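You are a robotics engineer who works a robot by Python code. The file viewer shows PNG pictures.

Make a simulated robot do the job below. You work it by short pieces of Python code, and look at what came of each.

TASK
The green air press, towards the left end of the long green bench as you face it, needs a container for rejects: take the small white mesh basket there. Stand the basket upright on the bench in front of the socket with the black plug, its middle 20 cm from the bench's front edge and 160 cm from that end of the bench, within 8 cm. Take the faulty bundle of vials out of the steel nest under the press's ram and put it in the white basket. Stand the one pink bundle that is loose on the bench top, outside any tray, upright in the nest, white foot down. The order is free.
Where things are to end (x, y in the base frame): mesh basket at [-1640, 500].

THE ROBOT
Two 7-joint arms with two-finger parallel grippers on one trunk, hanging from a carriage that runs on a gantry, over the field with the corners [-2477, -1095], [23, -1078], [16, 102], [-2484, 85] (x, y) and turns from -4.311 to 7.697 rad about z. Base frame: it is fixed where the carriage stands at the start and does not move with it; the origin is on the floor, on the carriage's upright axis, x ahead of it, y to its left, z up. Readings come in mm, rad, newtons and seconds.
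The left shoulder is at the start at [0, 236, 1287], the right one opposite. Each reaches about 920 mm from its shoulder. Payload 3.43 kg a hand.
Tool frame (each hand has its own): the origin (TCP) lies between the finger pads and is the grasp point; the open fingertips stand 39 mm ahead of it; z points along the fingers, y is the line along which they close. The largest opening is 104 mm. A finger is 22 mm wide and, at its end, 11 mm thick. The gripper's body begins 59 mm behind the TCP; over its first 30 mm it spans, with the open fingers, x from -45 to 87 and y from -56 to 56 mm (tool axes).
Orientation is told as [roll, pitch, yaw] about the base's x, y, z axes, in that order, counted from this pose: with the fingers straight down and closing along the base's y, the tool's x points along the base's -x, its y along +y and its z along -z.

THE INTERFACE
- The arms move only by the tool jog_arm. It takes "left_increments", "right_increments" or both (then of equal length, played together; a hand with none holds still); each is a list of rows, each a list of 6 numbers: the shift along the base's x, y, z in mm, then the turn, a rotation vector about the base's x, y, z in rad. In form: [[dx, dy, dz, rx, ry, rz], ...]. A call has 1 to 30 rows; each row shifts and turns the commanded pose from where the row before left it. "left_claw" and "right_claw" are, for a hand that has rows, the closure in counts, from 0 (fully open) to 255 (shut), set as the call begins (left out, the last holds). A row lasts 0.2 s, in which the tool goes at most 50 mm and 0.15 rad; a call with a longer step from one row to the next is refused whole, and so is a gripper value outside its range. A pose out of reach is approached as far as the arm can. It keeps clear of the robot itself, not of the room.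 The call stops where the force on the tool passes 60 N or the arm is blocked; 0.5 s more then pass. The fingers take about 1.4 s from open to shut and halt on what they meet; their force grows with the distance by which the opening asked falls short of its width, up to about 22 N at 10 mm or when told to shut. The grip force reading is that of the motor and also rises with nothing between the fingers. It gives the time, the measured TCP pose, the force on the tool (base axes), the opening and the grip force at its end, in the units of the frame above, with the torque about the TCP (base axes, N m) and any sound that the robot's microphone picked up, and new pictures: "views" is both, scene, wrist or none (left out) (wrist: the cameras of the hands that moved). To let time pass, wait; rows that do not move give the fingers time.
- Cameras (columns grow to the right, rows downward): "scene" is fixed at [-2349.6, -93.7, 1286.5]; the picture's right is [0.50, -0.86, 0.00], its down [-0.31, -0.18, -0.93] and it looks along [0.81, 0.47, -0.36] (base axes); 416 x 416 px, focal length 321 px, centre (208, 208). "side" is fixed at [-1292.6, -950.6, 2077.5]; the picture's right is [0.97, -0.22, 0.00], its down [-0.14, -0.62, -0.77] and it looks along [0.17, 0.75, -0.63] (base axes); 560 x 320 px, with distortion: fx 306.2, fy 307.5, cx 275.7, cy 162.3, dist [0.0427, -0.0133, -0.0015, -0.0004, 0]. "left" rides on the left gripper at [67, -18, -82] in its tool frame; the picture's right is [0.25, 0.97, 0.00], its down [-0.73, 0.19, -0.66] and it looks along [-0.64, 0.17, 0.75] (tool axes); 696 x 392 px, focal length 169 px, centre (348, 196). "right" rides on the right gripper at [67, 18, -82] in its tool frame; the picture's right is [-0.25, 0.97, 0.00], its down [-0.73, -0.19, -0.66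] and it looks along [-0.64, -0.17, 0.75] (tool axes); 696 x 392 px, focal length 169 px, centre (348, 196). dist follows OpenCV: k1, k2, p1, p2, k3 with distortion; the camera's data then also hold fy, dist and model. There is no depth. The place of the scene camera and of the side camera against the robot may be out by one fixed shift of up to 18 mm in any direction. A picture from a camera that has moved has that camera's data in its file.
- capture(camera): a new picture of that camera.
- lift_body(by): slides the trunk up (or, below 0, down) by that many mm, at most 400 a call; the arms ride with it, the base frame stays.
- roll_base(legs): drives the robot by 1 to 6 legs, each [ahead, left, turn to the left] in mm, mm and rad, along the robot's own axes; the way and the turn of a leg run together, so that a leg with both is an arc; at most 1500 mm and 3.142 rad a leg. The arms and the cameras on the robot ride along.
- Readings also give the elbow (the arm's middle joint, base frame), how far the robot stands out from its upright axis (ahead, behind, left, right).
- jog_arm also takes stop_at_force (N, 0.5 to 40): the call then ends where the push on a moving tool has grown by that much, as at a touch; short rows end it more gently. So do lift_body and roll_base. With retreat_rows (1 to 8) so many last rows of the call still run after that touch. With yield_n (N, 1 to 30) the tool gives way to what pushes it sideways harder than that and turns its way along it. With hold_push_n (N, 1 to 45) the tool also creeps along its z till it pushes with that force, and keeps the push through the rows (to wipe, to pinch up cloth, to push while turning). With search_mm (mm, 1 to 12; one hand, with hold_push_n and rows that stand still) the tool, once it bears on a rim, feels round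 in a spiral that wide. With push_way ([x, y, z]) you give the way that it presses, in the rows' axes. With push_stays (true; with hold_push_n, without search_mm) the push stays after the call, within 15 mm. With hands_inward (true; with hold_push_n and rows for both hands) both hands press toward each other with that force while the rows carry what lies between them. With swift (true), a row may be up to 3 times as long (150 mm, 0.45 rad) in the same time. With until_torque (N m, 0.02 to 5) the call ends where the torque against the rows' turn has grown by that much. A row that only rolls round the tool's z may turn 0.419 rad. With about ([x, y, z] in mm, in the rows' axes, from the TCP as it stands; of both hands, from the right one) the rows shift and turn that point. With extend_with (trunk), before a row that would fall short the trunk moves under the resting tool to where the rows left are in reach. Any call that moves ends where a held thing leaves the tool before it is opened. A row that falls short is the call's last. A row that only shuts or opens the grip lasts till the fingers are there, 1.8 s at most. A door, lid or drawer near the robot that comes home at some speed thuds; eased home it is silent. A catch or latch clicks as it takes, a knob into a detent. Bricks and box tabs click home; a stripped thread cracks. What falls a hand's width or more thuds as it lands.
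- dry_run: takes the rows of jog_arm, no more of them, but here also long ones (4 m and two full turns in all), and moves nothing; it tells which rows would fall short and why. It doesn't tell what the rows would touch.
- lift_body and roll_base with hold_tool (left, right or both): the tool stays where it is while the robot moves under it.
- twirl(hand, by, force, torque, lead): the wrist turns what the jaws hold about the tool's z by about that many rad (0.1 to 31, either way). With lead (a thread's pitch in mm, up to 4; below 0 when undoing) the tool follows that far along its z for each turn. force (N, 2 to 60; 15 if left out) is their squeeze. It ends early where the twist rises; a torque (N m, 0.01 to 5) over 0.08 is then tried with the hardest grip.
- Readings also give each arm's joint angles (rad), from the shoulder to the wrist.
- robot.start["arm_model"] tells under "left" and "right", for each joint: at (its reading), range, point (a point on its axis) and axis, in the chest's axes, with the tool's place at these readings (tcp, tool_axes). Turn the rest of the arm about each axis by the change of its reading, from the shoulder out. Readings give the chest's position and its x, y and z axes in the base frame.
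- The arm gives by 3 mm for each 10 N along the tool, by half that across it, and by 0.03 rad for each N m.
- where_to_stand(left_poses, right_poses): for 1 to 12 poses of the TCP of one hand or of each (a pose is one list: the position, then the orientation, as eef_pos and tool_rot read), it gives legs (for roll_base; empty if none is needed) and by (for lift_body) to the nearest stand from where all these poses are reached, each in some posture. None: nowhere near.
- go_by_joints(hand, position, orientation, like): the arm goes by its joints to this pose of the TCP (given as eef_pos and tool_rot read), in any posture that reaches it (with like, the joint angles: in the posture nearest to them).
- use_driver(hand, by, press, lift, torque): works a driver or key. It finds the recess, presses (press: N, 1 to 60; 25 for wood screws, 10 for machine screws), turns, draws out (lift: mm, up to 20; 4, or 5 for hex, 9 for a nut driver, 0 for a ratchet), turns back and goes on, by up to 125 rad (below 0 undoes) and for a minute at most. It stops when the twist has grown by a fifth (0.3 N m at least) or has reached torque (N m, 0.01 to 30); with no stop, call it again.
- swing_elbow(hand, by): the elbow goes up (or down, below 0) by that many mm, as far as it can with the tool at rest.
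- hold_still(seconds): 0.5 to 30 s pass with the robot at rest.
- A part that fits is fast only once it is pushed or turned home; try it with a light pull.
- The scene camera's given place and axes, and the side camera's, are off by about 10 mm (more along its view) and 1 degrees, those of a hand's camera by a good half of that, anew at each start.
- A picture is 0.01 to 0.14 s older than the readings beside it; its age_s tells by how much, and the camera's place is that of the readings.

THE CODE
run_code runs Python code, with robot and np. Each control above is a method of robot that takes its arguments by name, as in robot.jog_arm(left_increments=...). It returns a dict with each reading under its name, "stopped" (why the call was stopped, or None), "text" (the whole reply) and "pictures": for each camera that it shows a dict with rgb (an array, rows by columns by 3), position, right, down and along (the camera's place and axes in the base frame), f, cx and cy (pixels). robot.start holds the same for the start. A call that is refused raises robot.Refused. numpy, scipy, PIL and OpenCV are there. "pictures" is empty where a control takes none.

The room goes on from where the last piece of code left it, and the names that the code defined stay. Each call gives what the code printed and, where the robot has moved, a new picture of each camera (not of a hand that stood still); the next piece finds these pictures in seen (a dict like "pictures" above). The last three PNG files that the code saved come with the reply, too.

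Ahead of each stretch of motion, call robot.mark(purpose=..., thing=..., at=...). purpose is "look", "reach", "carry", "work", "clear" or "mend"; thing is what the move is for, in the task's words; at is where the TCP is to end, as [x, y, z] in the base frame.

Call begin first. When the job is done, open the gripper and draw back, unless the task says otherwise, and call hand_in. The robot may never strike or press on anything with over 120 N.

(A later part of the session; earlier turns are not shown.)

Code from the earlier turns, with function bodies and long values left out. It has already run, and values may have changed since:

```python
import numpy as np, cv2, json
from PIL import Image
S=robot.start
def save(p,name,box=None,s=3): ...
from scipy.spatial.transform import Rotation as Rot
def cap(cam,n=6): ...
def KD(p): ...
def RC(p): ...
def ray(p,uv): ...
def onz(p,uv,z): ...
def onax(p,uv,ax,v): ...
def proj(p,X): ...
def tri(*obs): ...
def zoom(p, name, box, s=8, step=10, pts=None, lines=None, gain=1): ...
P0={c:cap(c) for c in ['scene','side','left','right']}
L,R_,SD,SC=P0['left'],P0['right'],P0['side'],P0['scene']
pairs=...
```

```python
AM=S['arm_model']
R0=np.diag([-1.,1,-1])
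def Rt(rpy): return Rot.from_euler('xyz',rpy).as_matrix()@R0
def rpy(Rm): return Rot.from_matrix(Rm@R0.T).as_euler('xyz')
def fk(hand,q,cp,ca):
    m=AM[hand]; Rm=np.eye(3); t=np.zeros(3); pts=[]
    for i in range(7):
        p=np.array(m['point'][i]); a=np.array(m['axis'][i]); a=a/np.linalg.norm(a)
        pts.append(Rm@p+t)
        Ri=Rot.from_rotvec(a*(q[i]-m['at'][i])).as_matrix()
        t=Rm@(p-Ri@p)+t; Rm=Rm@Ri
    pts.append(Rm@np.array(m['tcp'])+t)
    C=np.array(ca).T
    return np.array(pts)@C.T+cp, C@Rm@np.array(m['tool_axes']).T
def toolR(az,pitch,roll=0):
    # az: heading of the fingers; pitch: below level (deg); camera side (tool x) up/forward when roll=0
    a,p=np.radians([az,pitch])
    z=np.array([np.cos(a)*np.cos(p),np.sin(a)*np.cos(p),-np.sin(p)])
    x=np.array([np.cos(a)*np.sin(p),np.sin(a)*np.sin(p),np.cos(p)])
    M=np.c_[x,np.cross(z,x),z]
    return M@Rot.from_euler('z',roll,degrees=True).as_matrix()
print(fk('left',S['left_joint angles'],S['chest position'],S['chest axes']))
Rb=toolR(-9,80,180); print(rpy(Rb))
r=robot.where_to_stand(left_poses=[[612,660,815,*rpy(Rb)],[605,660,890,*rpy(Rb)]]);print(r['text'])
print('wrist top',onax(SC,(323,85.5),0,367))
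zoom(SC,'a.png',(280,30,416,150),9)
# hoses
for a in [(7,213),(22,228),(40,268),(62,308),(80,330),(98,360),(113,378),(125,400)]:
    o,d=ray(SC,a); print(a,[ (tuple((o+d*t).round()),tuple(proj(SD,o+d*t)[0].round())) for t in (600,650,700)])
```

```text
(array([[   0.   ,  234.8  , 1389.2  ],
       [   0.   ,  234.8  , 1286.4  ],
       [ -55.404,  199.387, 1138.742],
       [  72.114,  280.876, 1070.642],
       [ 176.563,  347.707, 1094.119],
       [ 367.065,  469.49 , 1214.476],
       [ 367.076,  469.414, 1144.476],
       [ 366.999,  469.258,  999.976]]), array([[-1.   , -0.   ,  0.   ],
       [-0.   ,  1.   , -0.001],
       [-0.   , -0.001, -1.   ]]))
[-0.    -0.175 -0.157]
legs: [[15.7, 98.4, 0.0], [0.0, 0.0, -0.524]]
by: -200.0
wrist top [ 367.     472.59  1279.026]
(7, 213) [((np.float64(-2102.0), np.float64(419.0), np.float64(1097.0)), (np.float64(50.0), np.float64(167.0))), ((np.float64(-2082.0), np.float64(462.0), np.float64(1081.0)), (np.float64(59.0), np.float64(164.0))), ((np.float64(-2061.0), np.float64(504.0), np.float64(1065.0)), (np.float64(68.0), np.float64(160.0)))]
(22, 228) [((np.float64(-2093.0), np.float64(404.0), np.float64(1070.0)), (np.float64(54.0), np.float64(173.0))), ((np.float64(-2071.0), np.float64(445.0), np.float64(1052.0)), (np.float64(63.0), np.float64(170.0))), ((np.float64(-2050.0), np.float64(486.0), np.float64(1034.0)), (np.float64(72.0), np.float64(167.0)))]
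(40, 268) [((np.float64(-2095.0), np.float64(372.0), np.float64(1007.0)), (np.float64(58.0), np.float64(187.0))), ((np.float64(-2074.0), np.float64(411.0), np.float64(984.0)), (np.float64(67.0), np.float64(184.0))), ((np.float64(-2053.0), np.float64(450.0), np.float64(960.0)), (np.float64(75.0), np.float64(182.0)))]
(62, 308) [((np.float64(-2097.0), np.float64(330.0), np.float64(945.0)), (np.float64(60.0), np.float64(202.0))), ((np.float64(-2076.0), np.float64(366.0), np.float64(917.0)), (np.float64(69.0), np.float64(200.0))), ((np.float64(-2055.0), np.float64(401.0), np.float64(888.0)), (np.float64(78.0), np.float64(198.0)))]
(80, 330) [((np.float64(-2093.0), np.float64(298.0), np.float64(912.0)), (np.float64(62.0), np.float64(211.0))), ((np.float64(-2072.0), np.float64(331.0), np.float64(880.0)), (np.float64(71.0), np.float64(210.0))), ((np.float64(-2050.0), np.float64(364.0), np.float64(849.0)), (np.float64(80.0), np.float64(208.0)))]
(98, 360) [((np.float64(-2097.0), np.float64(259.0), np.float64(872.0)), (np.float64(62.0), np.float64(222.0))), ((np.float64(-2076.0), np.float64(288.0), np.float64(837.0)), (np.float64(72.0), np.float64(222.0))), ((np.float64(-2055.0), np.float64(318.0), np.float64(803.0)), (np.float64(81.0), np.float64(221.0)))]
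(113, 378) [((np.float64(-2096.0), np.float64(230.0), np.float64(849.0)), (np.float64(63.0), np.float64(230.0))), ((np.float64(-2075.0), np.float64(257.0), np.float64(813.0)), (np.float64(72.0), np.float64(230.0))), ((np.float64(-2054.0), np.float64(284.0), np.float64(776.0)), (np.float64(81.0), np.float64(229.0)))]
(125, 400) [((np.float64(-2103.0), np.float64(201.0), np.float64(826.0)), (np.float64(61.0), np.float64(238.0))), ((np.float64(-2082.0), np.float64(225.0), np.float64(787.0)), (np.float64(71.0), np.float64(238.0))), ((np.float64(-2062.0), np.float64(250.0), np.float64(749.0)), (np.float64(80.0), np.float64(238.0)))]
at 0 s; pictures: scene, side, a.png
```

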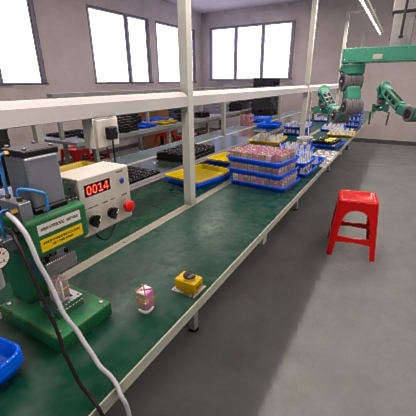

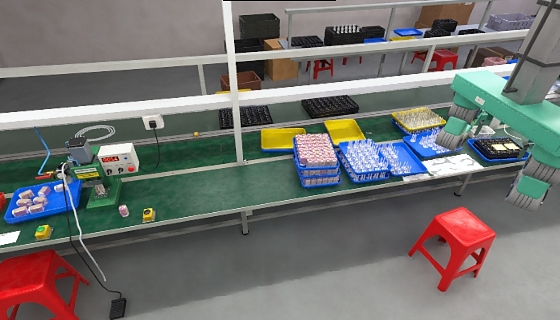

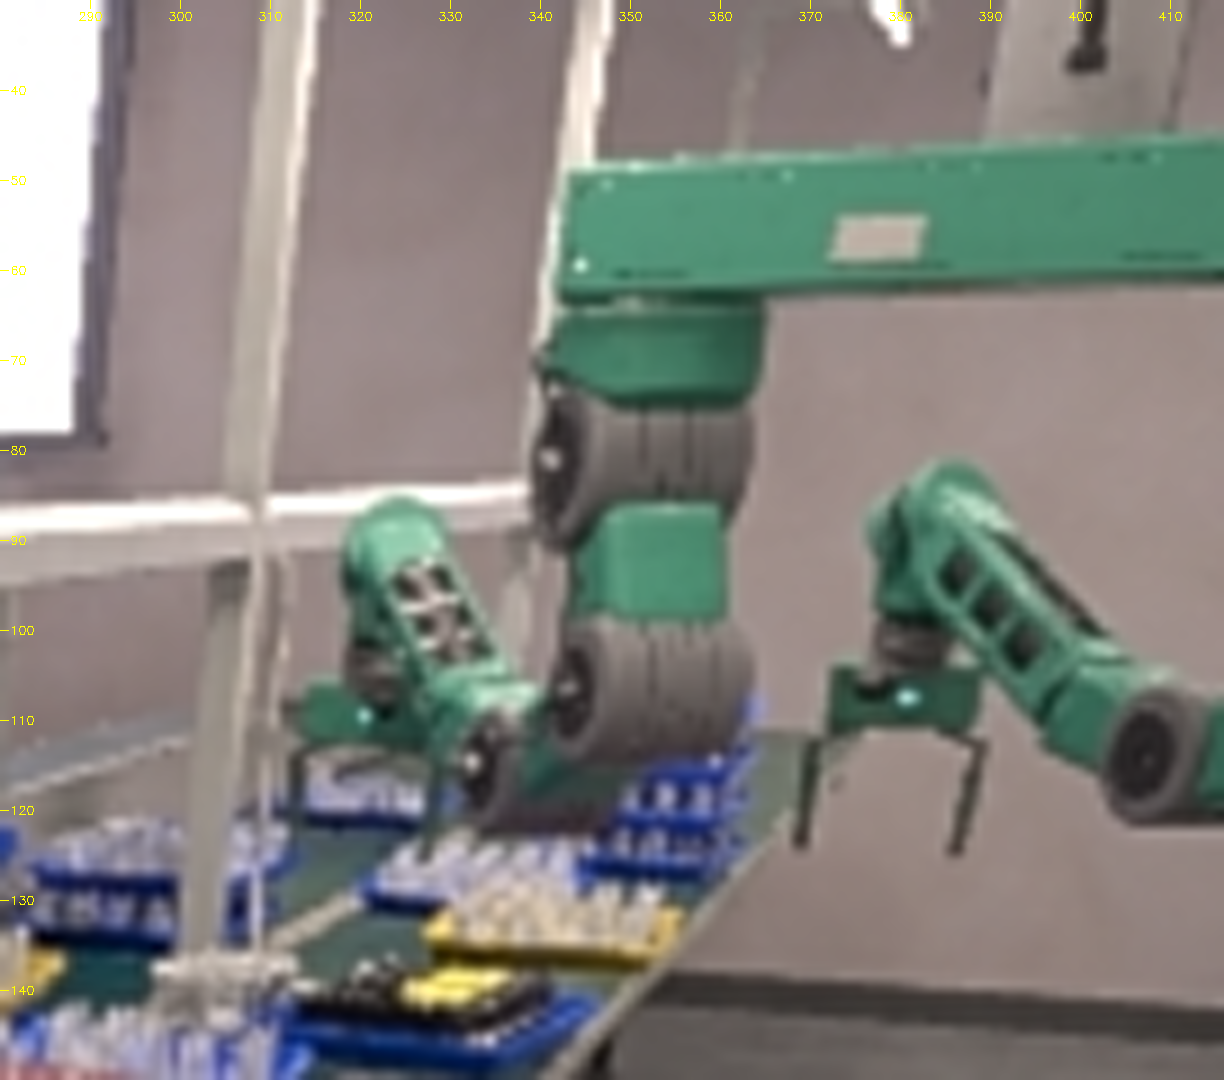

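```python
print('tray corner',tri((L,(378,193)),(R_,(657,102))))
print('insert corner',tri((L,(359,205)),(R_,(635,128))))
for z in (775,785): print([onz(L,uv,z).round() for uv in [(378,201),(357,229),(337,255)]])
from scipy.optimize import least_squares
def chest(x,y,h,z=1286.4):
    c,s=np.cos(h),np.sin(h); return np.array([x,y,z]),np.array([[c,s,0],[-s,c,0],[0,0,1]])
def ik(hand,pos,Rm,q0,cp,ca,w=2.0):
    lo,hi=np.array(AM[hand]['range']).T
    q0=np.clip(q0,lo+1e-4,hi-1e-4)
    def f(q):
        P,M=fk(hand,q,cp,ca)
        return np.r_[P[-1]-pos,200*Rot.from_matrix(M@Rm.T).as_rotvec(),w*(q-q0)]
    r=least_squares(f,q0,bounds=(lo,hi)); return r.x,np.linalg.norm(r.fun[:6])
def simpath(hand,q,poses,cp,ca,n=10):
    P,M=fk(hand,q,cp,ca); p=P[-1]
    for name,pp,MM in poses:
        rv=Rot.from_matrix(MM@M.T).as_rotvec(); worst=0
        for t in np.linspace(0,1,n+1)[1:]:
            q,e=ik(hand,p+(np.array(pp)-p)*t,Rot.from_rotvec(rv*t).as_matrix()@M,q,cp,ca); worst=max(worst,e)
        p=np.array(pp,float);M=MM; P,_=fk(hand,q,cp,ca)
        print(name,q.round(2),'err',round(e,1),round(worst,1),'elbow',P[3].round(),'wrist',P[5].round())
    return q
q0=np.array(S['left_joint angles'])
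Rlong=toolR(81,80,-90); print(rpy(Rlong), rpy(toolR(81,80,90)))
for h in (-0.3,-0.5):
    cp,ca=chest(15,97,h)
    simpath('left',q0,[('long',(686,598,820),Rlong)],cp,ca)
    for ro in (90,-90):
        print(rpy(toolR(-9,80,ro)));simpath('left',q0,[('short',(620,662,820),toolR(-9,80,ro))],cp,ca)
```

```text
tray corner (array([535.5, 589.3, 772.1]), [2.1, 2.1])
insert corner (array([561.7, 547.9, 798.8]), [2.4, 2.4])
[array([555., 597., 775.]), array([675., 578., 775.]), array([832., 552., 775.])]
[array([547., 592., 785.]), array([663., 574., 785.]), array([814., 549., 785.])]
[ 0.175  0.    -0.157] [-0.175  0.     2.985]
long [0.68 0.82 0.14 0.48 2.5  1.62 2.14] err 0.0 0.0 elbow [ 338.  424. 1115.] wrist [ 680.  561. 1031.]
[-0.175  0.     1.414]
short [ 0.96  0.79 -0.23  1.07  2.7   1.97  3.  ] err 61.0 61.0 elbow [ 269.  466. 1057.] wrist [ 567.  699. 1044.]
[ 0.175  0.    -1.728]
short [0.91 0.49 0.48 0.55 2.75 1.68 0.29] err 0.0 0.0 elbow [ 275.  454. 1085.] wrist [ 583.  668. 1031.]
long [0.94 0.55 0.34 0.66 2.46 1.75 2.02] err 0.0 0.0 elbow [ 340.  402. 1076.] wrist [ 680.  561. 1031.]
[-0.175  0.     1.414]
short [ 1.21  0.71 -0.23  1.2   2.65  2.03  3.  ] err 43.7 43.7 elbow [ 289.  443. 1037.] wrist [ 575.  691. 1042.]
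[ 0.175  0.    -1.728]
short [1.17 0.34 0.6  0.64 2.73 1.75 0.19] err 0.0 0.0 elbow [ 289.  433. 1068.] wrist [ 583.  668. 1031.]
at 0 s; pictures: none, as the robot has not moved
```

```python
cp,ca=chest(15,97,-0.45)
qs=simpath('left',q0,[('short',(620,662,820),toolR(-9,80,-90)),('lift',(600,650,900),toolR(-9,80,-90)),('back',(480,480,1010),toolR(-9,80,-90))],cp,ca)
ql=simpath('left',q0,[('long',(686,598,820),Rlong),('lift',(680,590,900),Rlong),('back',(520,430,1010),Rlong)],cp,ca)
H=np.radians(68)
cp,ca=chest(-1480,-200,H)
print('shoulder',fk('left',q0,cp,ca)[0][1],'right',fk('right',S['right_joint angles'],cp,ca)[0][-1])
rest=[('prenest',(-1975,400,870),toolR(93,15)),('nest',(-1982,495,850),toolR(93,15)),('out',(-1975,390,880),toolR(93,15)),('mid',(-1750,380,900),toolR(90,50)),('drop',(-1640,500,800),toolR(90,88)),('up',(-1640,480,880),toolR(90,85)),('prepink',(-1856,290,830),toolR(90,15)),('pink',(-1856,355,795),toolR(90,15))]
print('short')
simpath('left',qs,[('place',(-1640,428,820),toolR(90,80,-90)),('up',(-1640,415,890),toolR(90,80,-90))]+rest,cp,ca)
print('long')
simpath('left',ql,[('place',(-1590,500,820),toolR(180,80,-90)),('up',(-1580,500,890),toolR(180,80,-90)),('m',(-1750,400,890),toolR(90,60,-90))]+rest,cp,ca)
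```

```text
short [1.11 0.37 0.58 0.62 2.73 1.74 0.22] err 0.0 0.0 elbow [ 285.  438. 1071.] wrist [ 583.  668. 1031.]
lift [1.11 0.19 0.82 0.76 2.59 2.03 0.1 ] err 0.0 0.0 elbow [ 266.  425. 1073.] wrist [ 563.  656. 1111.]
back [ 0.95 -0.7   1.39  1.42  2.21  2.58 -0.08] err 0.0 0.0 elbow [ 141.  322. 1062.] wrist [ 443.  486. 1221.]
long [0.87 0.6  0.31 0.63 2.46 1.73 2.05] err 0.0 0.0 elbow [ 338.  408. 1083.] wrist [ 680.  561. 1031.]
lift [0.86 0.48 0.51 0.75 2.33 2.01 1.88] err 0.0 0.0 elbow [ 328.  402. 1086.] wrist [ 674.  553. 1111.]
back [ 0.66 -0.53  1.34  1.29  1.76  2.76  1.49] err 0.0 0.0 elbow [ 178.  322. 1062.] wrist [ 514.  393. 1221.]
shoulder [-1698.723  -111.63   1286.4  ] right [-1388.424   192.519  1025.653]
short
place [ 0.27 -0.02  0.69  1.02  2.54  1.84  1.1 ] err 0.0 0.0 elbow [-1684.    15.  1022.] wrist [-1640.   391.  1031.]
up [ 0.26 -0.1   0.84  1.11  2.42  2.07  0.99] err 0.0 0.0 elbow [-1684.     8.  1032.] wrist [-1640.   378.  1101.]
prenest [ 0.82  0.1  -0.45  1.88  2.86  0.2   0.09] err 87.2 87.2 elbow [-1697.  -116.   961.] wrist [-1854.   225.   909.]
nest [ 0.79  0.41 -0.45  1.46  2.86  0.01  0.2 ] err 75.3 86.0 elbow [-1736.   -25.   975.] wrist [-1880.   311.   878.]
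out [ 0.82  0.07 -0.45  1.95  2.86  0.25  0.05] err 89.0 89.0 elbow [-1693.  -125.   961.] wrist [-1852.   216.   922.]
mid [ 0.53 -0.02 -0.22  2.19  2.8   1.5  -0.58] err 0.0 83.2 elbow [-1698.  -118.   959.] wrist [-1750.   242.  1064.]
drop [ 0.29  0.83 -0.32  1.06  2.55  1.85 -0.49] err 0.0 0.0 elbow [-1676.   118.  1054.] wrist [-1640.   492.  1014.]
up [ 0.28  0.68 -0.24  1.41  2.36  2.19 -0.67] err 0.0 0.0 elbow [-1678.    90.  1029.] wrist [-1640.   461.  1094.]
prepink [ 1.06 -0.25 -0.45  2.11  1.55 -0.78  1.85] err 0.2 58.9 elbow [-1626.  -202.   982.] wrist [-1856.    83.   885.]
pink [ 0.93 -0.06 -0.45  1.88  1.57 -0.62  1.76] err 0.0 0.0 elbow [-1669.  -160.   966.] wrist [-1856.   148.   850.]
long
place [0.15 0.71 0.2  0.59 2.37 1.88 2.79] err 0.0 0.0 elbow [-1639.   137.  1094.] wrist [-1553.   500.  1031.]
up [0.13 0.64 0.37 0.66 2.24 2.12 2.64] err 0.0 0.0 elbow [-1636.   133.  1102.] wrist [-1543.   500.  1101.]
m [ 0.51 -0.35  0.71  1.52  2.72  1.63  0.96] err 0.0 0.0 elbow [-1703.   -74.   996.] wrist [-1750.   293.  1076.]
prenest [ 0.82  0.1  -0.45  1.88  2.86  0.2   0.09] err 87.2 87.2 elbow [-1697.  -116.   961.] wrist [-1854.   225.   909.]
nest [ 0.79  0.41 -0.45  1.46  2.86  0.01  0.2 ] err 75.3 86.0 elbow [-1736.   -25.   975.] wrist [-1880.   311.   878.]
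out [ 0.82  0.07 -0.45  1.95  2.86  0.25  0.05] err 89.0 89.0 elbow [-1693.  -125.   961.] wrist [-1852.   216.   922.]
mid [ 0.53 -0.02 -0.22  2.19  2.8   1.5  -0.58] err 0.0 83.2 elbow [-1698.  -118.   959.] wrist [-1750.   242.  1064.]
drop [ 0.29  0.83 -0.32  1.06  2.55  1.85 -0.49] err 0.0 0.0 elbow [-1676.   118.  1054.] wrist [-1640.   492.  1014.]
up [ 0.28  0.68 -0.24  1.41  2.36  2.19 -0.67] err 0.0 0.0 elbow [-1678.    90.  1029.] wrist [-1640.   461.  1094.]
prepink [ 1.06 -0.25 -0.45  2.11  1.55 -0.78  1.85] err 0.2 58.9 elbow [-1626.  -202.   982.] wrist [-1856.    83.   885.]
pink [ 0.93 -0.06 -0.45  1.88  1.57 -0.62  1.76] err 0.0 0.0 elbow [-1669.  -160.   966.] wrist [-1856.   148.   850.]
at 0 s; pictures: none, as the robot has not moved
```

```python
from scipy.interpolate import PchipInterpolator
from scipy.spatial.transform import Slerp
st=S
def cur(s=None):
    s=s or st
    return np.array(s['left_eef_pos'],float),Rt(s['left_tool_rot'])
def plan(wps,v=40,w=0.13,start=None,nmin=2):
    p0,M0=start or cur()
    P=[p0];M=[M0]
    for p,m in wps: P.append(np.array(p,float)); M.append(M[-1] if m is None else m)
    P=np.array(P);Rs=Rot.from_matrix(np.array(M))
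    d=[max(np.linalg.norm(P[i+1]-P[i])/v,(Rs[i+1]*Rs[i].inv()).magnitude()/w,1e-3) for i in range(len(P)-1)]
    T=np.r_[0,np.cumsum(d)]
    fp=PchipInterpolator(T,P); fr=Slerp(T,Rs)
    n=max(nmin,int(np.ceil(T[-1]+1.4)))
    while True:
        sp=np.minimum(1,np.minimum(np.arange(1,n+1),np.arange(n,0,-1))/2.4)
        t=np.clip(np.r_[0,np.cumsum(sp)]/sp.sum()*T[-1],0,T[-1])
        pp=fp(t);rr=fr(t)
        rows=np.c_[np.diff(pp,axis=0),(rr[1:]*rr[:-1].inv()).as_rotvec()]
        if np.linalg.norm(rows[:,:3],axis=1).max()<49 and np.linalg.norm(rows[:,3:],axis=1).max()<0.148: break
        n+=1
    return rows.tolist()
def show(r):
    for k in ['stopped','clock','left_eef_pos','left_tool_rot','left_wrist_force','left_moment','left_opening','left_grip_force','left_joint angles','left_elbow','robot x, y, heading','chest position']:
        print(k,r.get(k))
    for k in r:
        if k not in S and k!='pictures': print('*',k,r[k])
def go(wps,v=40,w=0.13,**kw):
    global st
    rows=plan(wps,v,w); assert len(rows)<=30,len(rows)
    st=robot.jog_arm(left_increments=rows,**kw); show(st); return st
def leg(x,y,h):
    cx,cy=st['chest position'][:2]; h0=st['robot x, y, heading'][2]
    th=h-h0; c,s=np.cos(h0),np.sin(h0)
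    d=np.array([[c,s],[-s,c]])@np.array([x-cx,y-cy])
    if abs(th)>1e-4:
        V=np.array([[np.sin(th),-(1-np.cos(th))],[1-np.cos(th),np.sin(th)]])/th; d=np.linalg.solve(V,d)
    return [float(d[0]),float(d[1]),float(th)]
def claw(mm): return int(round(255*(1-mm/104)))
print('yellow tray',[onz(L,uv,830).round() for uv in [(477,205),(578,222)]])
lg=leg(10,94,-0.45);print(lg)
robot.mark(purpose='reach',thing='small white mesh basket',at=[546,357,1000])
st=robot.roll_base(legs=[lg]);print(st['text'])
P1={c:cap(c) for c in ['left','right']}
zoom(P1['left'],'a.png',(380,20,696,260),4,step=20)
```

```text
yellow tray [array([468., 775., 830.]), array([ 455., 1040.,  830.])]
[-11.471941991204186, 95.75848605495891, -0.452]
clock: 1.8
left_eef_pos: [547.6, 355.5, 1001.1]
left_tool_rot: [0.0, 0.001, -0.457]
left_wrist_force: [-0.8, -0.2, -0.7]
left_moment: [-0.01, 0.02, 0.02]
left_opening: 104.0
left_grip_force: 0.1
left_joint angles: [0.569, -0.419, 1.339, 1.138, 1.847, 2.861, 1.278]
left_elbow: [198.5, 317.6, 1072.0]
right_eef_pos: [394.2, -26.4, 1026.0]
right_tool_rot: [0.0, 0.0, -0.457]
right_wrist_force: [-0.7, 0.0, 1.0]
right_moment: [0.0, 0.03, -0.01]
right_opening: 103.8
right_grip_force: 0.0
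right_joint angles: [-0.642, -0.099, 1.26, 0.901, 1.848, 2.861, 2.489]
right_elbow: [50.4, -88.5, 1096.4]
trunk travel left (down, up): [-300.0, 340.0]
robot x, y, heading: [8.6, 94.3, -0.457]
stands out: [460.0, 145.0, 537.0, 335.0]
chest position: [10.0, 95.3, 1287.3]
chest axes: [[0.8977, -0.4405, -0.0001], [0.4405, 0.8977, -0.0003], [0.0002, 0.0002, 1.0]]
at 2 s; pictures: scene, right, left, side, a.png
```

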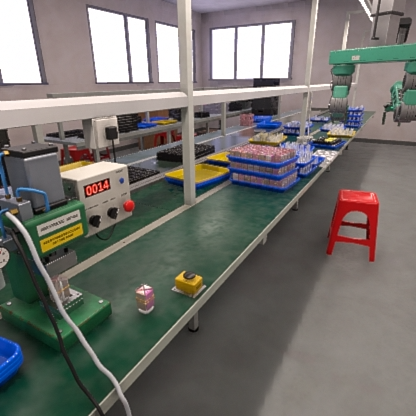

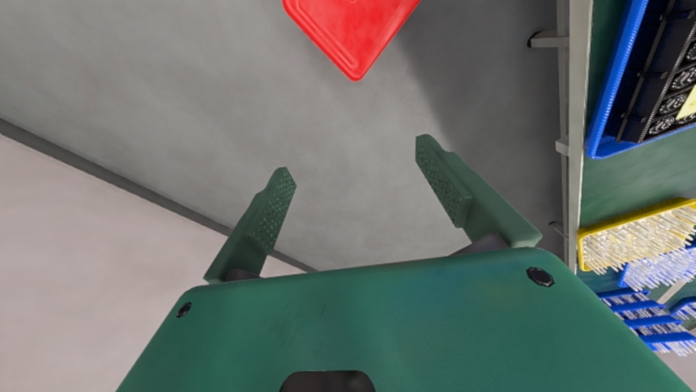

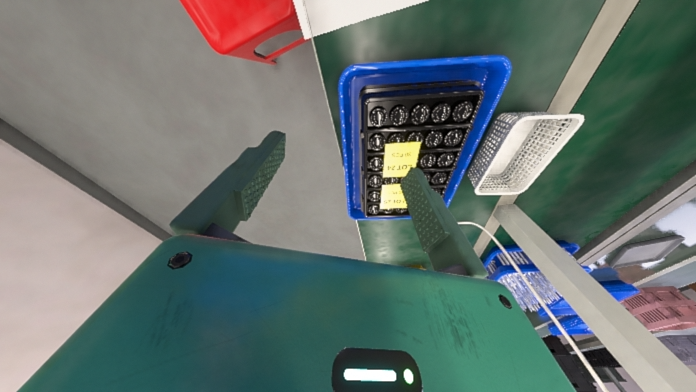

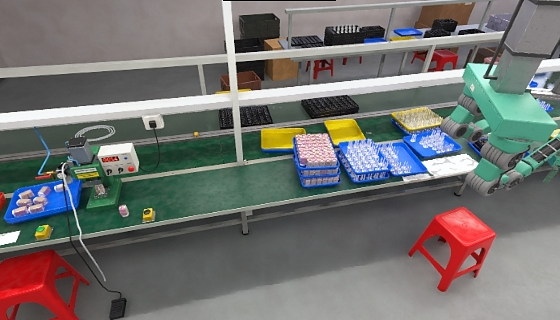

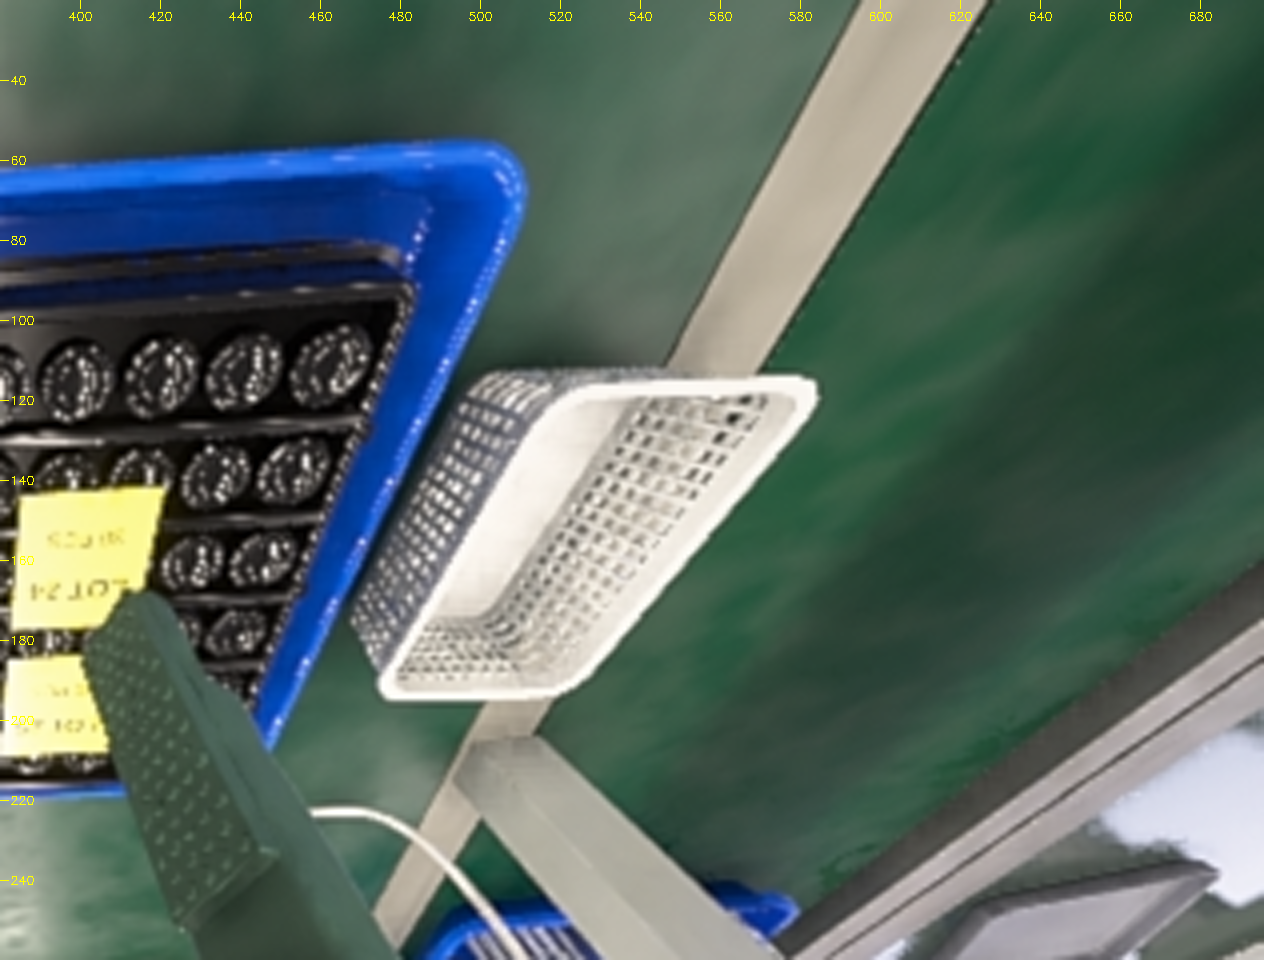

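```python
L1=P1['left']
def sdrr(xy,cx,cy,a,hl,hw,r):
    c,s=np.cos(a),np.sin(a); d=xy-[cx,cy]
    u=np.abs(np.c_[d@[c,s],d@[-s,c]])-[hl-r,hw-r]
    return np.linalg.norm(np.maximum(u,0),axis=1)+np.minimum(u.max(1),0)-r
def rr_pts(cx,cy,a,hl,hw,r,z):
    out=[]
    for k,(sx,sy) in enumerate([(1,1),(-1,1),(-1,-1),(1,-1)]):
        for t in np.linspace(0,np.pi/2,6)+k*np.pi/2: out.append([sx*(hl-r)+r*np.cos(t),sy*(hw-r)+r*np.sin(t)])
    out=np.array(out+out[:1]);c,s=np.cos(a),np.sin(a)
    return np.c_[out@np.array([[c,s],[-s,c]])+[cx,cy],np.full(len(out),z)]
obs=[(L1,[(535,116.7),(555,116.3),(572,116),(572,133),(550,160),(530,184),(510,194),(490,193.7),(481,182),(495,158),(510,132)]),
     (L,[(388,227.3),(400,231),(400,242),(388,253),(370,257.5),(360,254.7),(359,243.5),(369,232)]),
     (R_,[(600,197),(620,179),(645,157),(675,145),(690,143.6),(610,204.5),(625,203.7),(660,185),(685,167)])]
def fitrim(obs,x0):
    f=lambda x:np.concatenate([sdrr(np.array([onz(p,uv,x[5])[:2] for uv in U]),*x[:5],14) for p,U in obs])
    r=least_squares(f,x0);print(r.x,np.abs(r.fun).max(),r.fun.std());return r.x
B=fitrim(obs[:2],[690,650,-.15,78,50,805]);B3=fitrim(obs,B)
print('paper',tri((L,(343,144)),(L1,(431,0.))), 'tray',tri((L,(359,205)),(L1,(484,90.5))))
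print('floor corner',tri((L,(377,242)),(L1,(502,175))))
Rg=toolR(np.degrees(B[2]),80,-90)
ax=np.array([np.cos(B[2]),np.sin(B[2]),0]); rimp=np.array([B[0],B[1],B[5]])-ax*B[3]; print(rimp)
pre=rimp-Rg[:,2]*80; print(pre)
p,M=cur(); Mm=Slerp([0,1],Rot.from_matrix([M,Rg]))(0.65).as_matrix()
wps=[((585,545,903),Mm),(pre,Rg)]
rows=plan(wps);print(len(rows));print(robot.dry_run(left_increments=rows)['text'])
```

```text
[695.702 651.371  -0.163  78.216  52.293 801.459] 4.067013894439334 2.297921133211387
[691.903 646.43   -0.156  77.312  51.285 807.419] 8.760257059521749 3.510286306643963
paper (array([450. , 483.9, 740.4]), [3.6, 3.6]) tray (array([559.4, 548.7, 799.8]), [2.1, 2.1])
floor corner (array([774.4, 684.9, 739.9]), [2.7, 2.7])
[618.523 664.063 801.459]
[604.815 666.317 880.244]
12
every row is in reach
at 2 s; pictures: scene, side
```

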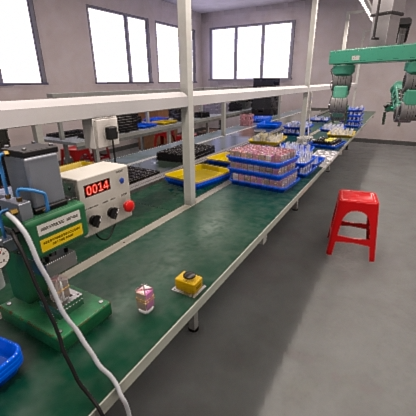

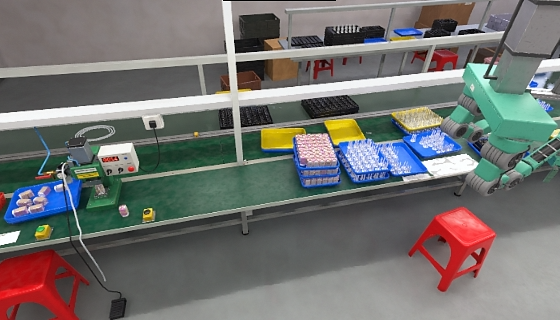

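```python
pre=np.array([604.5,664,878]);wps=[((585,545,903),Mm),(pre,Rg)]
robot.mark(purpose='reach',thing='small white mesh basket',at=pre.tolist())
go(wps,left_claw=claw(45))
L2=cap('left')
zoom(L2,'a.png',(200,40,560,300),4,step=20,lines=[rr_pts(*B[:5],14,B[5])])
```

```text
stopped None
clock 4.7
left_eef_pos [603.9, 665.5, 879.1]
left_tool_rot [0.177, -0.002, -1.731]
left_wrist_force [0.5, 0.5, 0.0]
left_moment [-0.03, 0.0, -0.05]
left_opening 44.9
left_grip_force 0.1
left_joint angles [1.136, 0.284, 0.744, 0.674, 2.649, 1.93, 0.115]
left_elbow [271.4, 433.1, 1074.9]
robot x, y, heading [8.7, 94.4, -0.459]
chest position [10.2, 95.1, 1283.0]
* left joints allow a turn about the tool's z of [3.142, -2.793]
at 5 s; pictures: scene, left, side, a.png
```

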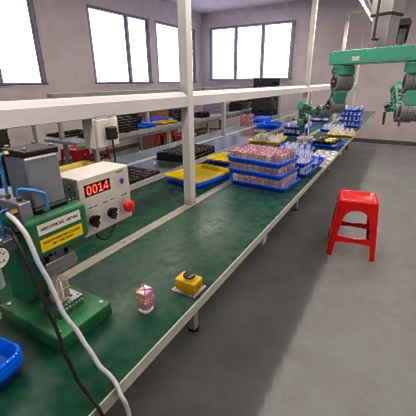

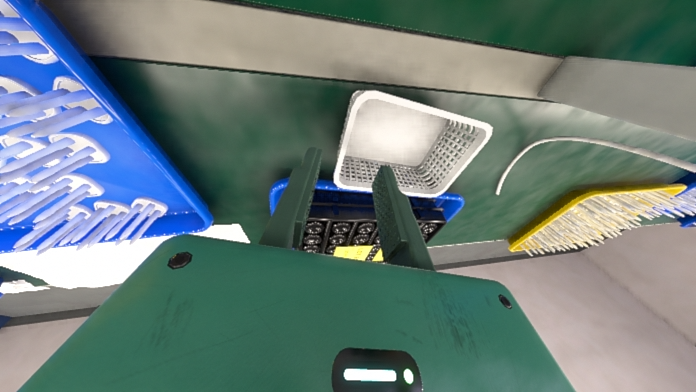

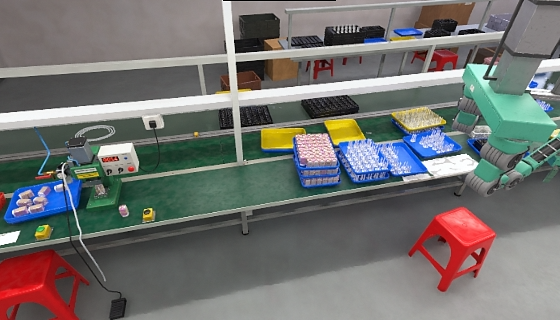

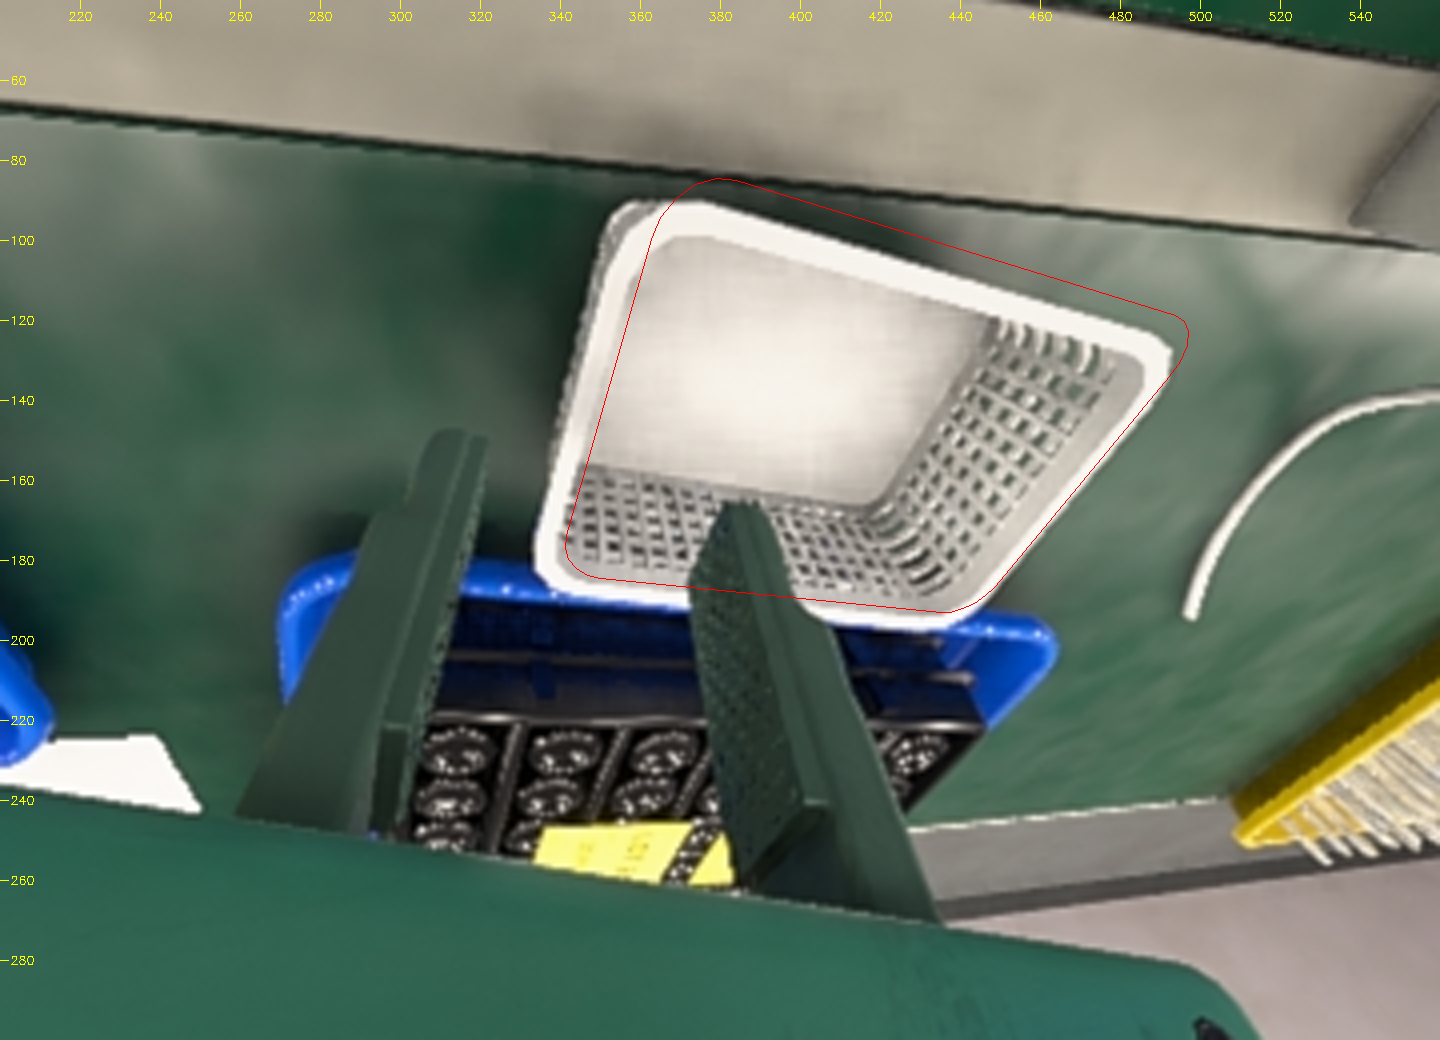

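```python
def corr(p,e):
    q=dict(p);C=RC(p); U,_,Vt=np.linalg.svd(C);C=U@Vt
    C2=Rot.from_rotvec(e[:3]).as_matrix()@C
    q['right'],q['down'],q['along']=C2; q['position']=np.array(p['position'])+C.T@e[3:6]; return q
o2=(L2,[(390,97.5),(420,106),(450,114.5),(478,123),(484,141),(468,162),(453,181),(425,194),(408,192.3),(365,188),(350,186.3),(338.5,166),(345,140),(351.5,115)])
ob=[obs[0],obs[1],o2]
tie=[[(L,(359,205)),(L1,(484,90.5))],[(L,(377,242)),(L1,(502,175)),(L2,(418,166))],[(L,(343,144)),(L1,(431,0)),(L2,(239.5,224))],[(L,(262,126)),(L2,(250.5,243))]]
def tres(o):
    rs=[ray(p,uv) for p,uv in o];A=sum(np.eye(3)-np.outer(d,d) for _,d in rs);b=sum((np.eye(3)-np.outer(d,d))@q for q,d in rs)
    X=np.linalg.solve(A,b);return X,np.concatenate([proj(p,X)[0]-uv for p,uv in o])
def f(x):
    e=x[6:]
    a=np.concatenate([sdrr(np.array([onz(corr(p,e),uv,x[5])[:2] for uv in U]),*x[:5],14) for p,U in ob])
    t=np.concatenate([tres([(corr(p,e),uv) for p,uv in o])[1] for o in tie[:3]])
    return np.r_[a/0.7,t/0.8,e[:3]/0.008,e[3:]/4]
r=least_squares(f,np.r_[B,np.zeros(6)],x_scale=[1,1,.01,1,1,1,.01,.01,.01,1,1,1]);print(r.x,r.fun.std())
B=r.x[:6];E=r.x[6:]
for o in tie: print(tres([(corr(p,E),uv) for p,uv in o]))
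c2=corr(L2,E)
print('floor',[onz(c2,uv,748).round() for uv in [(348,156),(410,166),(424,158),(448,122),(353,93)]])
p,M=cur()
for uv,y in [((322,149),-22.5),((382,166),22.5),((372,185),22.5),((302,222),-22.5),((402,240.5),22.5),((384,259),22.5)]:
  for cc in (L2,c2):
    o,d=ray(cc,uv);o=M.T@(o-p);d=M.T@d;print(uv,(o+d*(y-o[1])/d[1]).round(1),end=' ')
  print()
```

```text
[689.93  648.184  -0.149  78.248  50.609 799.754  -0.002   0.006   0.018   1.463  -0.632   0.17 ] 2.063503979117392
(array([555.929, 546.221, 799.388]), array([ 0.167,  0.212, -0.457, -0.154]))
(array([709.767, 638.024, 791.391]), array([-4.432,  2.496,  4.776, -5.71 ,  1.639, -4.288]))
(array([447.86 , 478.942, 744.813]), array([ 0.367,  1.229, -1.659, -0.923, -0.492, -0.404]))
(array([439.925, 327.679, 715.661]), array([11.678, -9.147,  8.48 ,  8.946]))
floor [array([629., 619., 748.]), array([730., 604., 748.]), array([748., 618., 748.]), array([758., 673., 748.]), array([626., 696., 748.])]
(322, 149) [ 23.7 -22.5   5.8] (322, 149) [ 20.6 -22.5  13.3] 
(382, 166) [ 9.4 22.5 30. ] (382, 166) [10.4 22.5 30.9] 
(372, 185) [-11.5  22.5  33. ] (372, 185) [-10.2  22.5  33.4] 
(302, 222) [ 27.7 -22.5 -49.2] (302, 222) [ 14.3 -22.5 -37.6] 
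(402, 240.5) [  8.1  22.5 -34.8] (402, 240.5) [ 10.8  22.5 -35. ] 
(384, 259) [-12.8  22.5 -33.1] (384, 259) [ -9.3  22.5 -33.5]
at 5 s; pictures: none, as the robot has not moved
```

```python
tie[1]=tie[1][:2]
r=least_squares(f,np.r_[B,np.zeros(6)],x_scale=[1,1,.01,1,1,1,.01,.01,.01,1,1,1]);print(r.x,r.fun.std())
B=r.x[:6];E=r.x[6:]
for o in tie[:3]: print(tres([(corr(p,E),uv) for p,uv in o]))
c2=corr(L2,E)
print('floor',[onz(c2,uv,745).round() for uv in [(348,156),(410,166),(424,158),(448,122),(353,93)]])
ax=np.array([np.cos(B[2]),np.sin(B[2]),0]); rimp=np.array([B[0],B[1],B[5]])-ax*B[3]; print(rimp)
```

```text
[689.726 647.616  -0.148  77.9    50.415 800.482  -0.003   0.005   0.018   1.459   0.378   1.005] 1.140031896009147
(array([557.114, 546.71 , 798.78 ]), array([ 0.11 ,  0.14 , -0.301, -0.102]))
(array([768.692, 682.939, 737.069]), array([ 0.08 ,  0.14 , -0.237, -0.131]))
(array([448.729, 478.852, 745.488]), array([ 0.129,  1.263, -1.379, -1.133, -0.545, -0.531]))
floor [array([630., 616., 745.]), array([732., 601., 745.]), array([750., 615., 745.]), array([761., 671., 745.]), array([627., 694., 745.])]
[612.679 659.114 800.482]
at 5 s; pictures: none, as the robot has not moved
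```

```python
Rg=toolR(np.degrees(B[2]),80,-90)
g=rimp+ax*0.7-Rg[:,2]*5
robot.mark(purpose='reach',thing='small white mesh basket',at=g.tolist())
go([(g,Rg)],v=25)
if st['stopped'] is None and np.linalg.norm(st['left_wrist_force'])<4:
    st=robot.jog_arm(left_increments=[[0]*6],left_claw=255);show(st)
L3=cap('left');zoom(L3,'a.png',(200,0,696,300),3,step=20)
```

```text
stopped None
clock 6.2
left_eef_pos [611.8, 657.3, 803.8]
left_tool_rot [0.171, 0.003, -1.721]
left_wrist_force [-0.8, 0.4, 0.0]
left_moment [0.0, 0.01, 0.0]
left_opening 44.9
left_grip_force 0.5
left_joint angles [1.114, 0.354, 0.595, 0.578, 2.751, 1.688, 0.239]
left_elbow [280.1, 436.7, 1069.9]
robot x, y, heading [8.7, 94.5, -0.459]
chest position [9.6, 94.7, 1286.0]
* left joints allow a turn about the tool's z of [3.316, -2.793]
stopped None
clock 7.5
left_eef_pos [611.9, 657.1, 803.6]
left_tool_rot [0.171, 0.003, -1.721]
left_wrist_force [0.3, -0.4, 0.1]
left_moment [0.04, 0.02, 0.03]
left_opening 2.8
left_grip_force 18.0
left_joint angles [1.114, 0.353, 0.595, 0.578, 2.751, 1.686, 0.239]
left_elbow [280.1, 436.7, 1069.9]
robot x, y, heading [8.7, 94.5, -0.459]
chest position [9.8, 94.6, 1286.0]
* left_mean force [-0.28, 0.12, 0.15]
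* right_mean force [-0.12, 0.08, -0.25]
* left joints allow a turn about the tool's z of [3.316, -2.793]
at 8 s; pictures: scene, left, side, a.png
```

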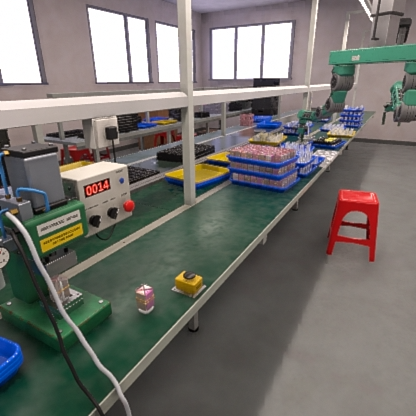

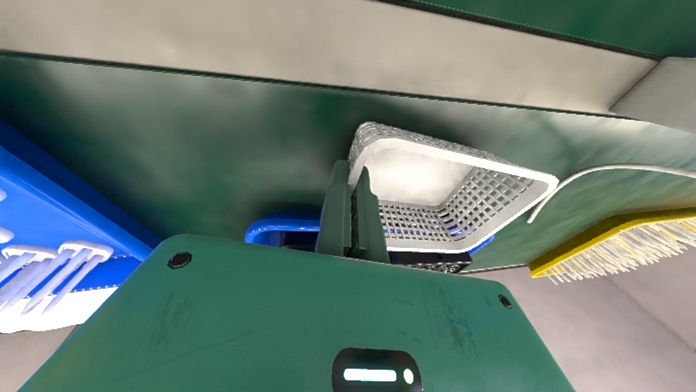

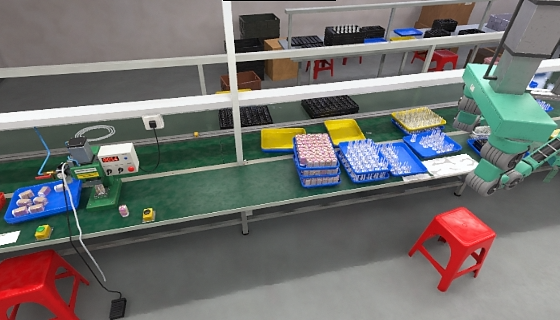

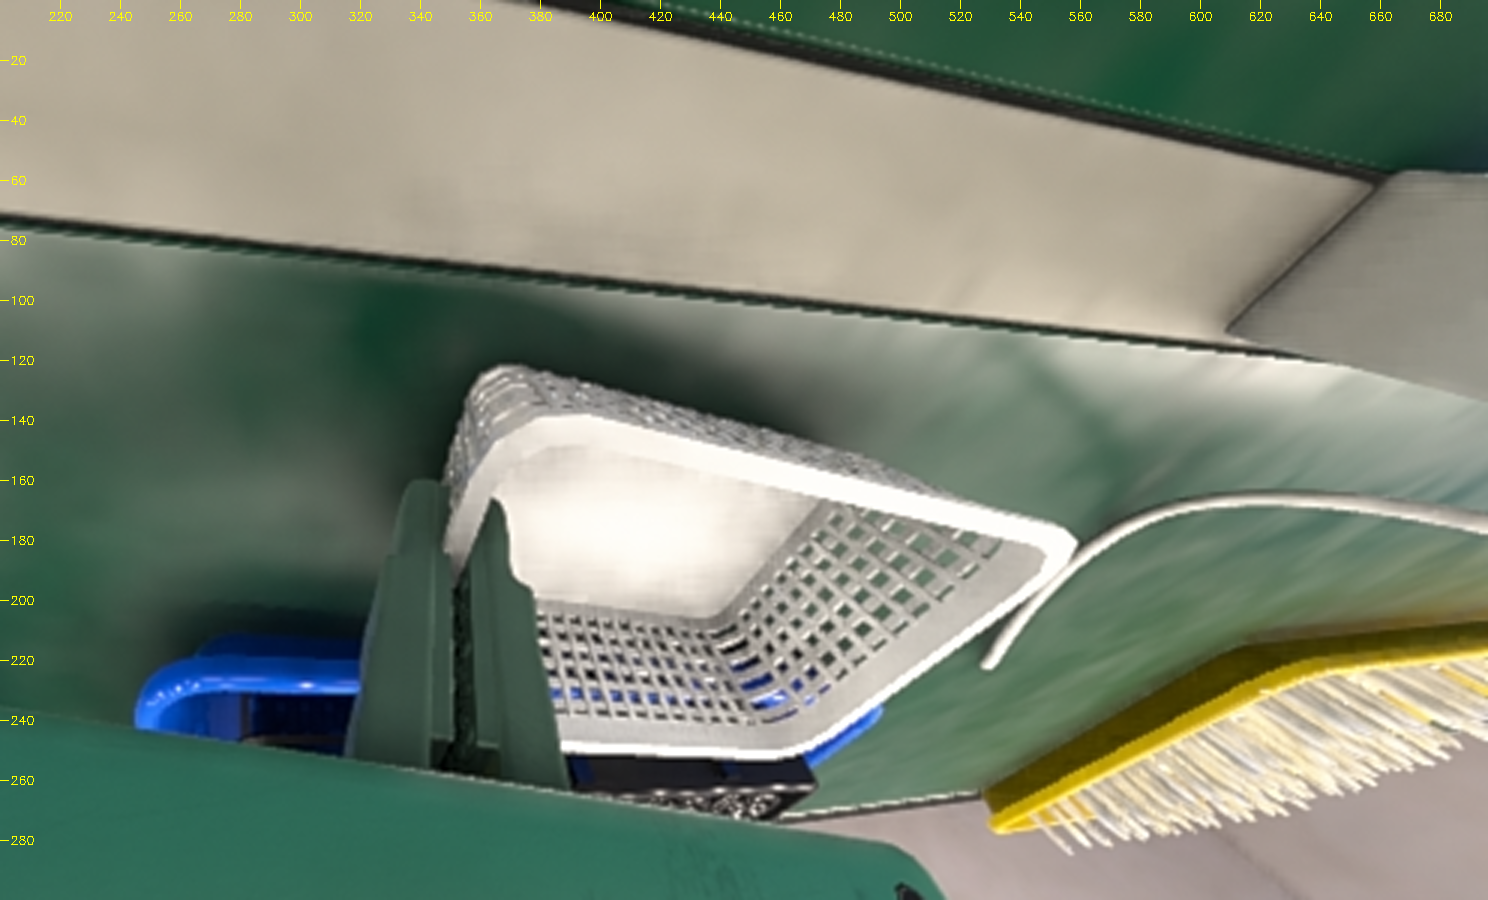

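```python
gb_p,gb_M=cur()
robot.mark(purpose='carry',thing='small white mesh basket',at=[590,200,940])
wps=[((608,657,850),None),((602,600,905),None),((590,200,940),None)]
print(robot.dry_run(left_increments=plan(wps))['text'])
go(wps)
L4=cap('left');zoom(L4,'a.png',(200,0,696,300),3,step=20)
print('stack',tri((SC,(283,191)),(SD,(304,187))),tri((SC,(284,155)),(SD,(306,163))),tri((SC,(296,149)),(SD,(336,160))))
```

```text
every row is in reach
stopped None
clock 11.1
left_eef_pos [590.9, 200.4, 941.3]
left_tool_rot [0.172, 0.002, -1.719]
left_wrist_force [1.2, 0.2, -0.4]
left_moment [0.02, 0.0, -0.02]
left_opening 2.8
left_grip_force 18.6
left_joint angles [0.232, -0.297, 1.045, 1.22, 2.314, 2.257, 0.829]
left_elbow [202.2, 287.9, 1040.4]
robot x, y, heading [8.7, 94.5, -0.459]
chest position [9.9, 94.9, 1288.7]
* left joints allow a turn about the tool's z of [4.014, -2.269]
stack (array([-819.8,  349.2,  772.8]), [14.4, 14.4]) (array([-815.9,  361.1,  953.8]), [14.8, 14.8]) (array([-634.5,  352.4,  953. ]), [16.9, 16.9])
at 11 s; pictures: scene, left, side, a.png
```

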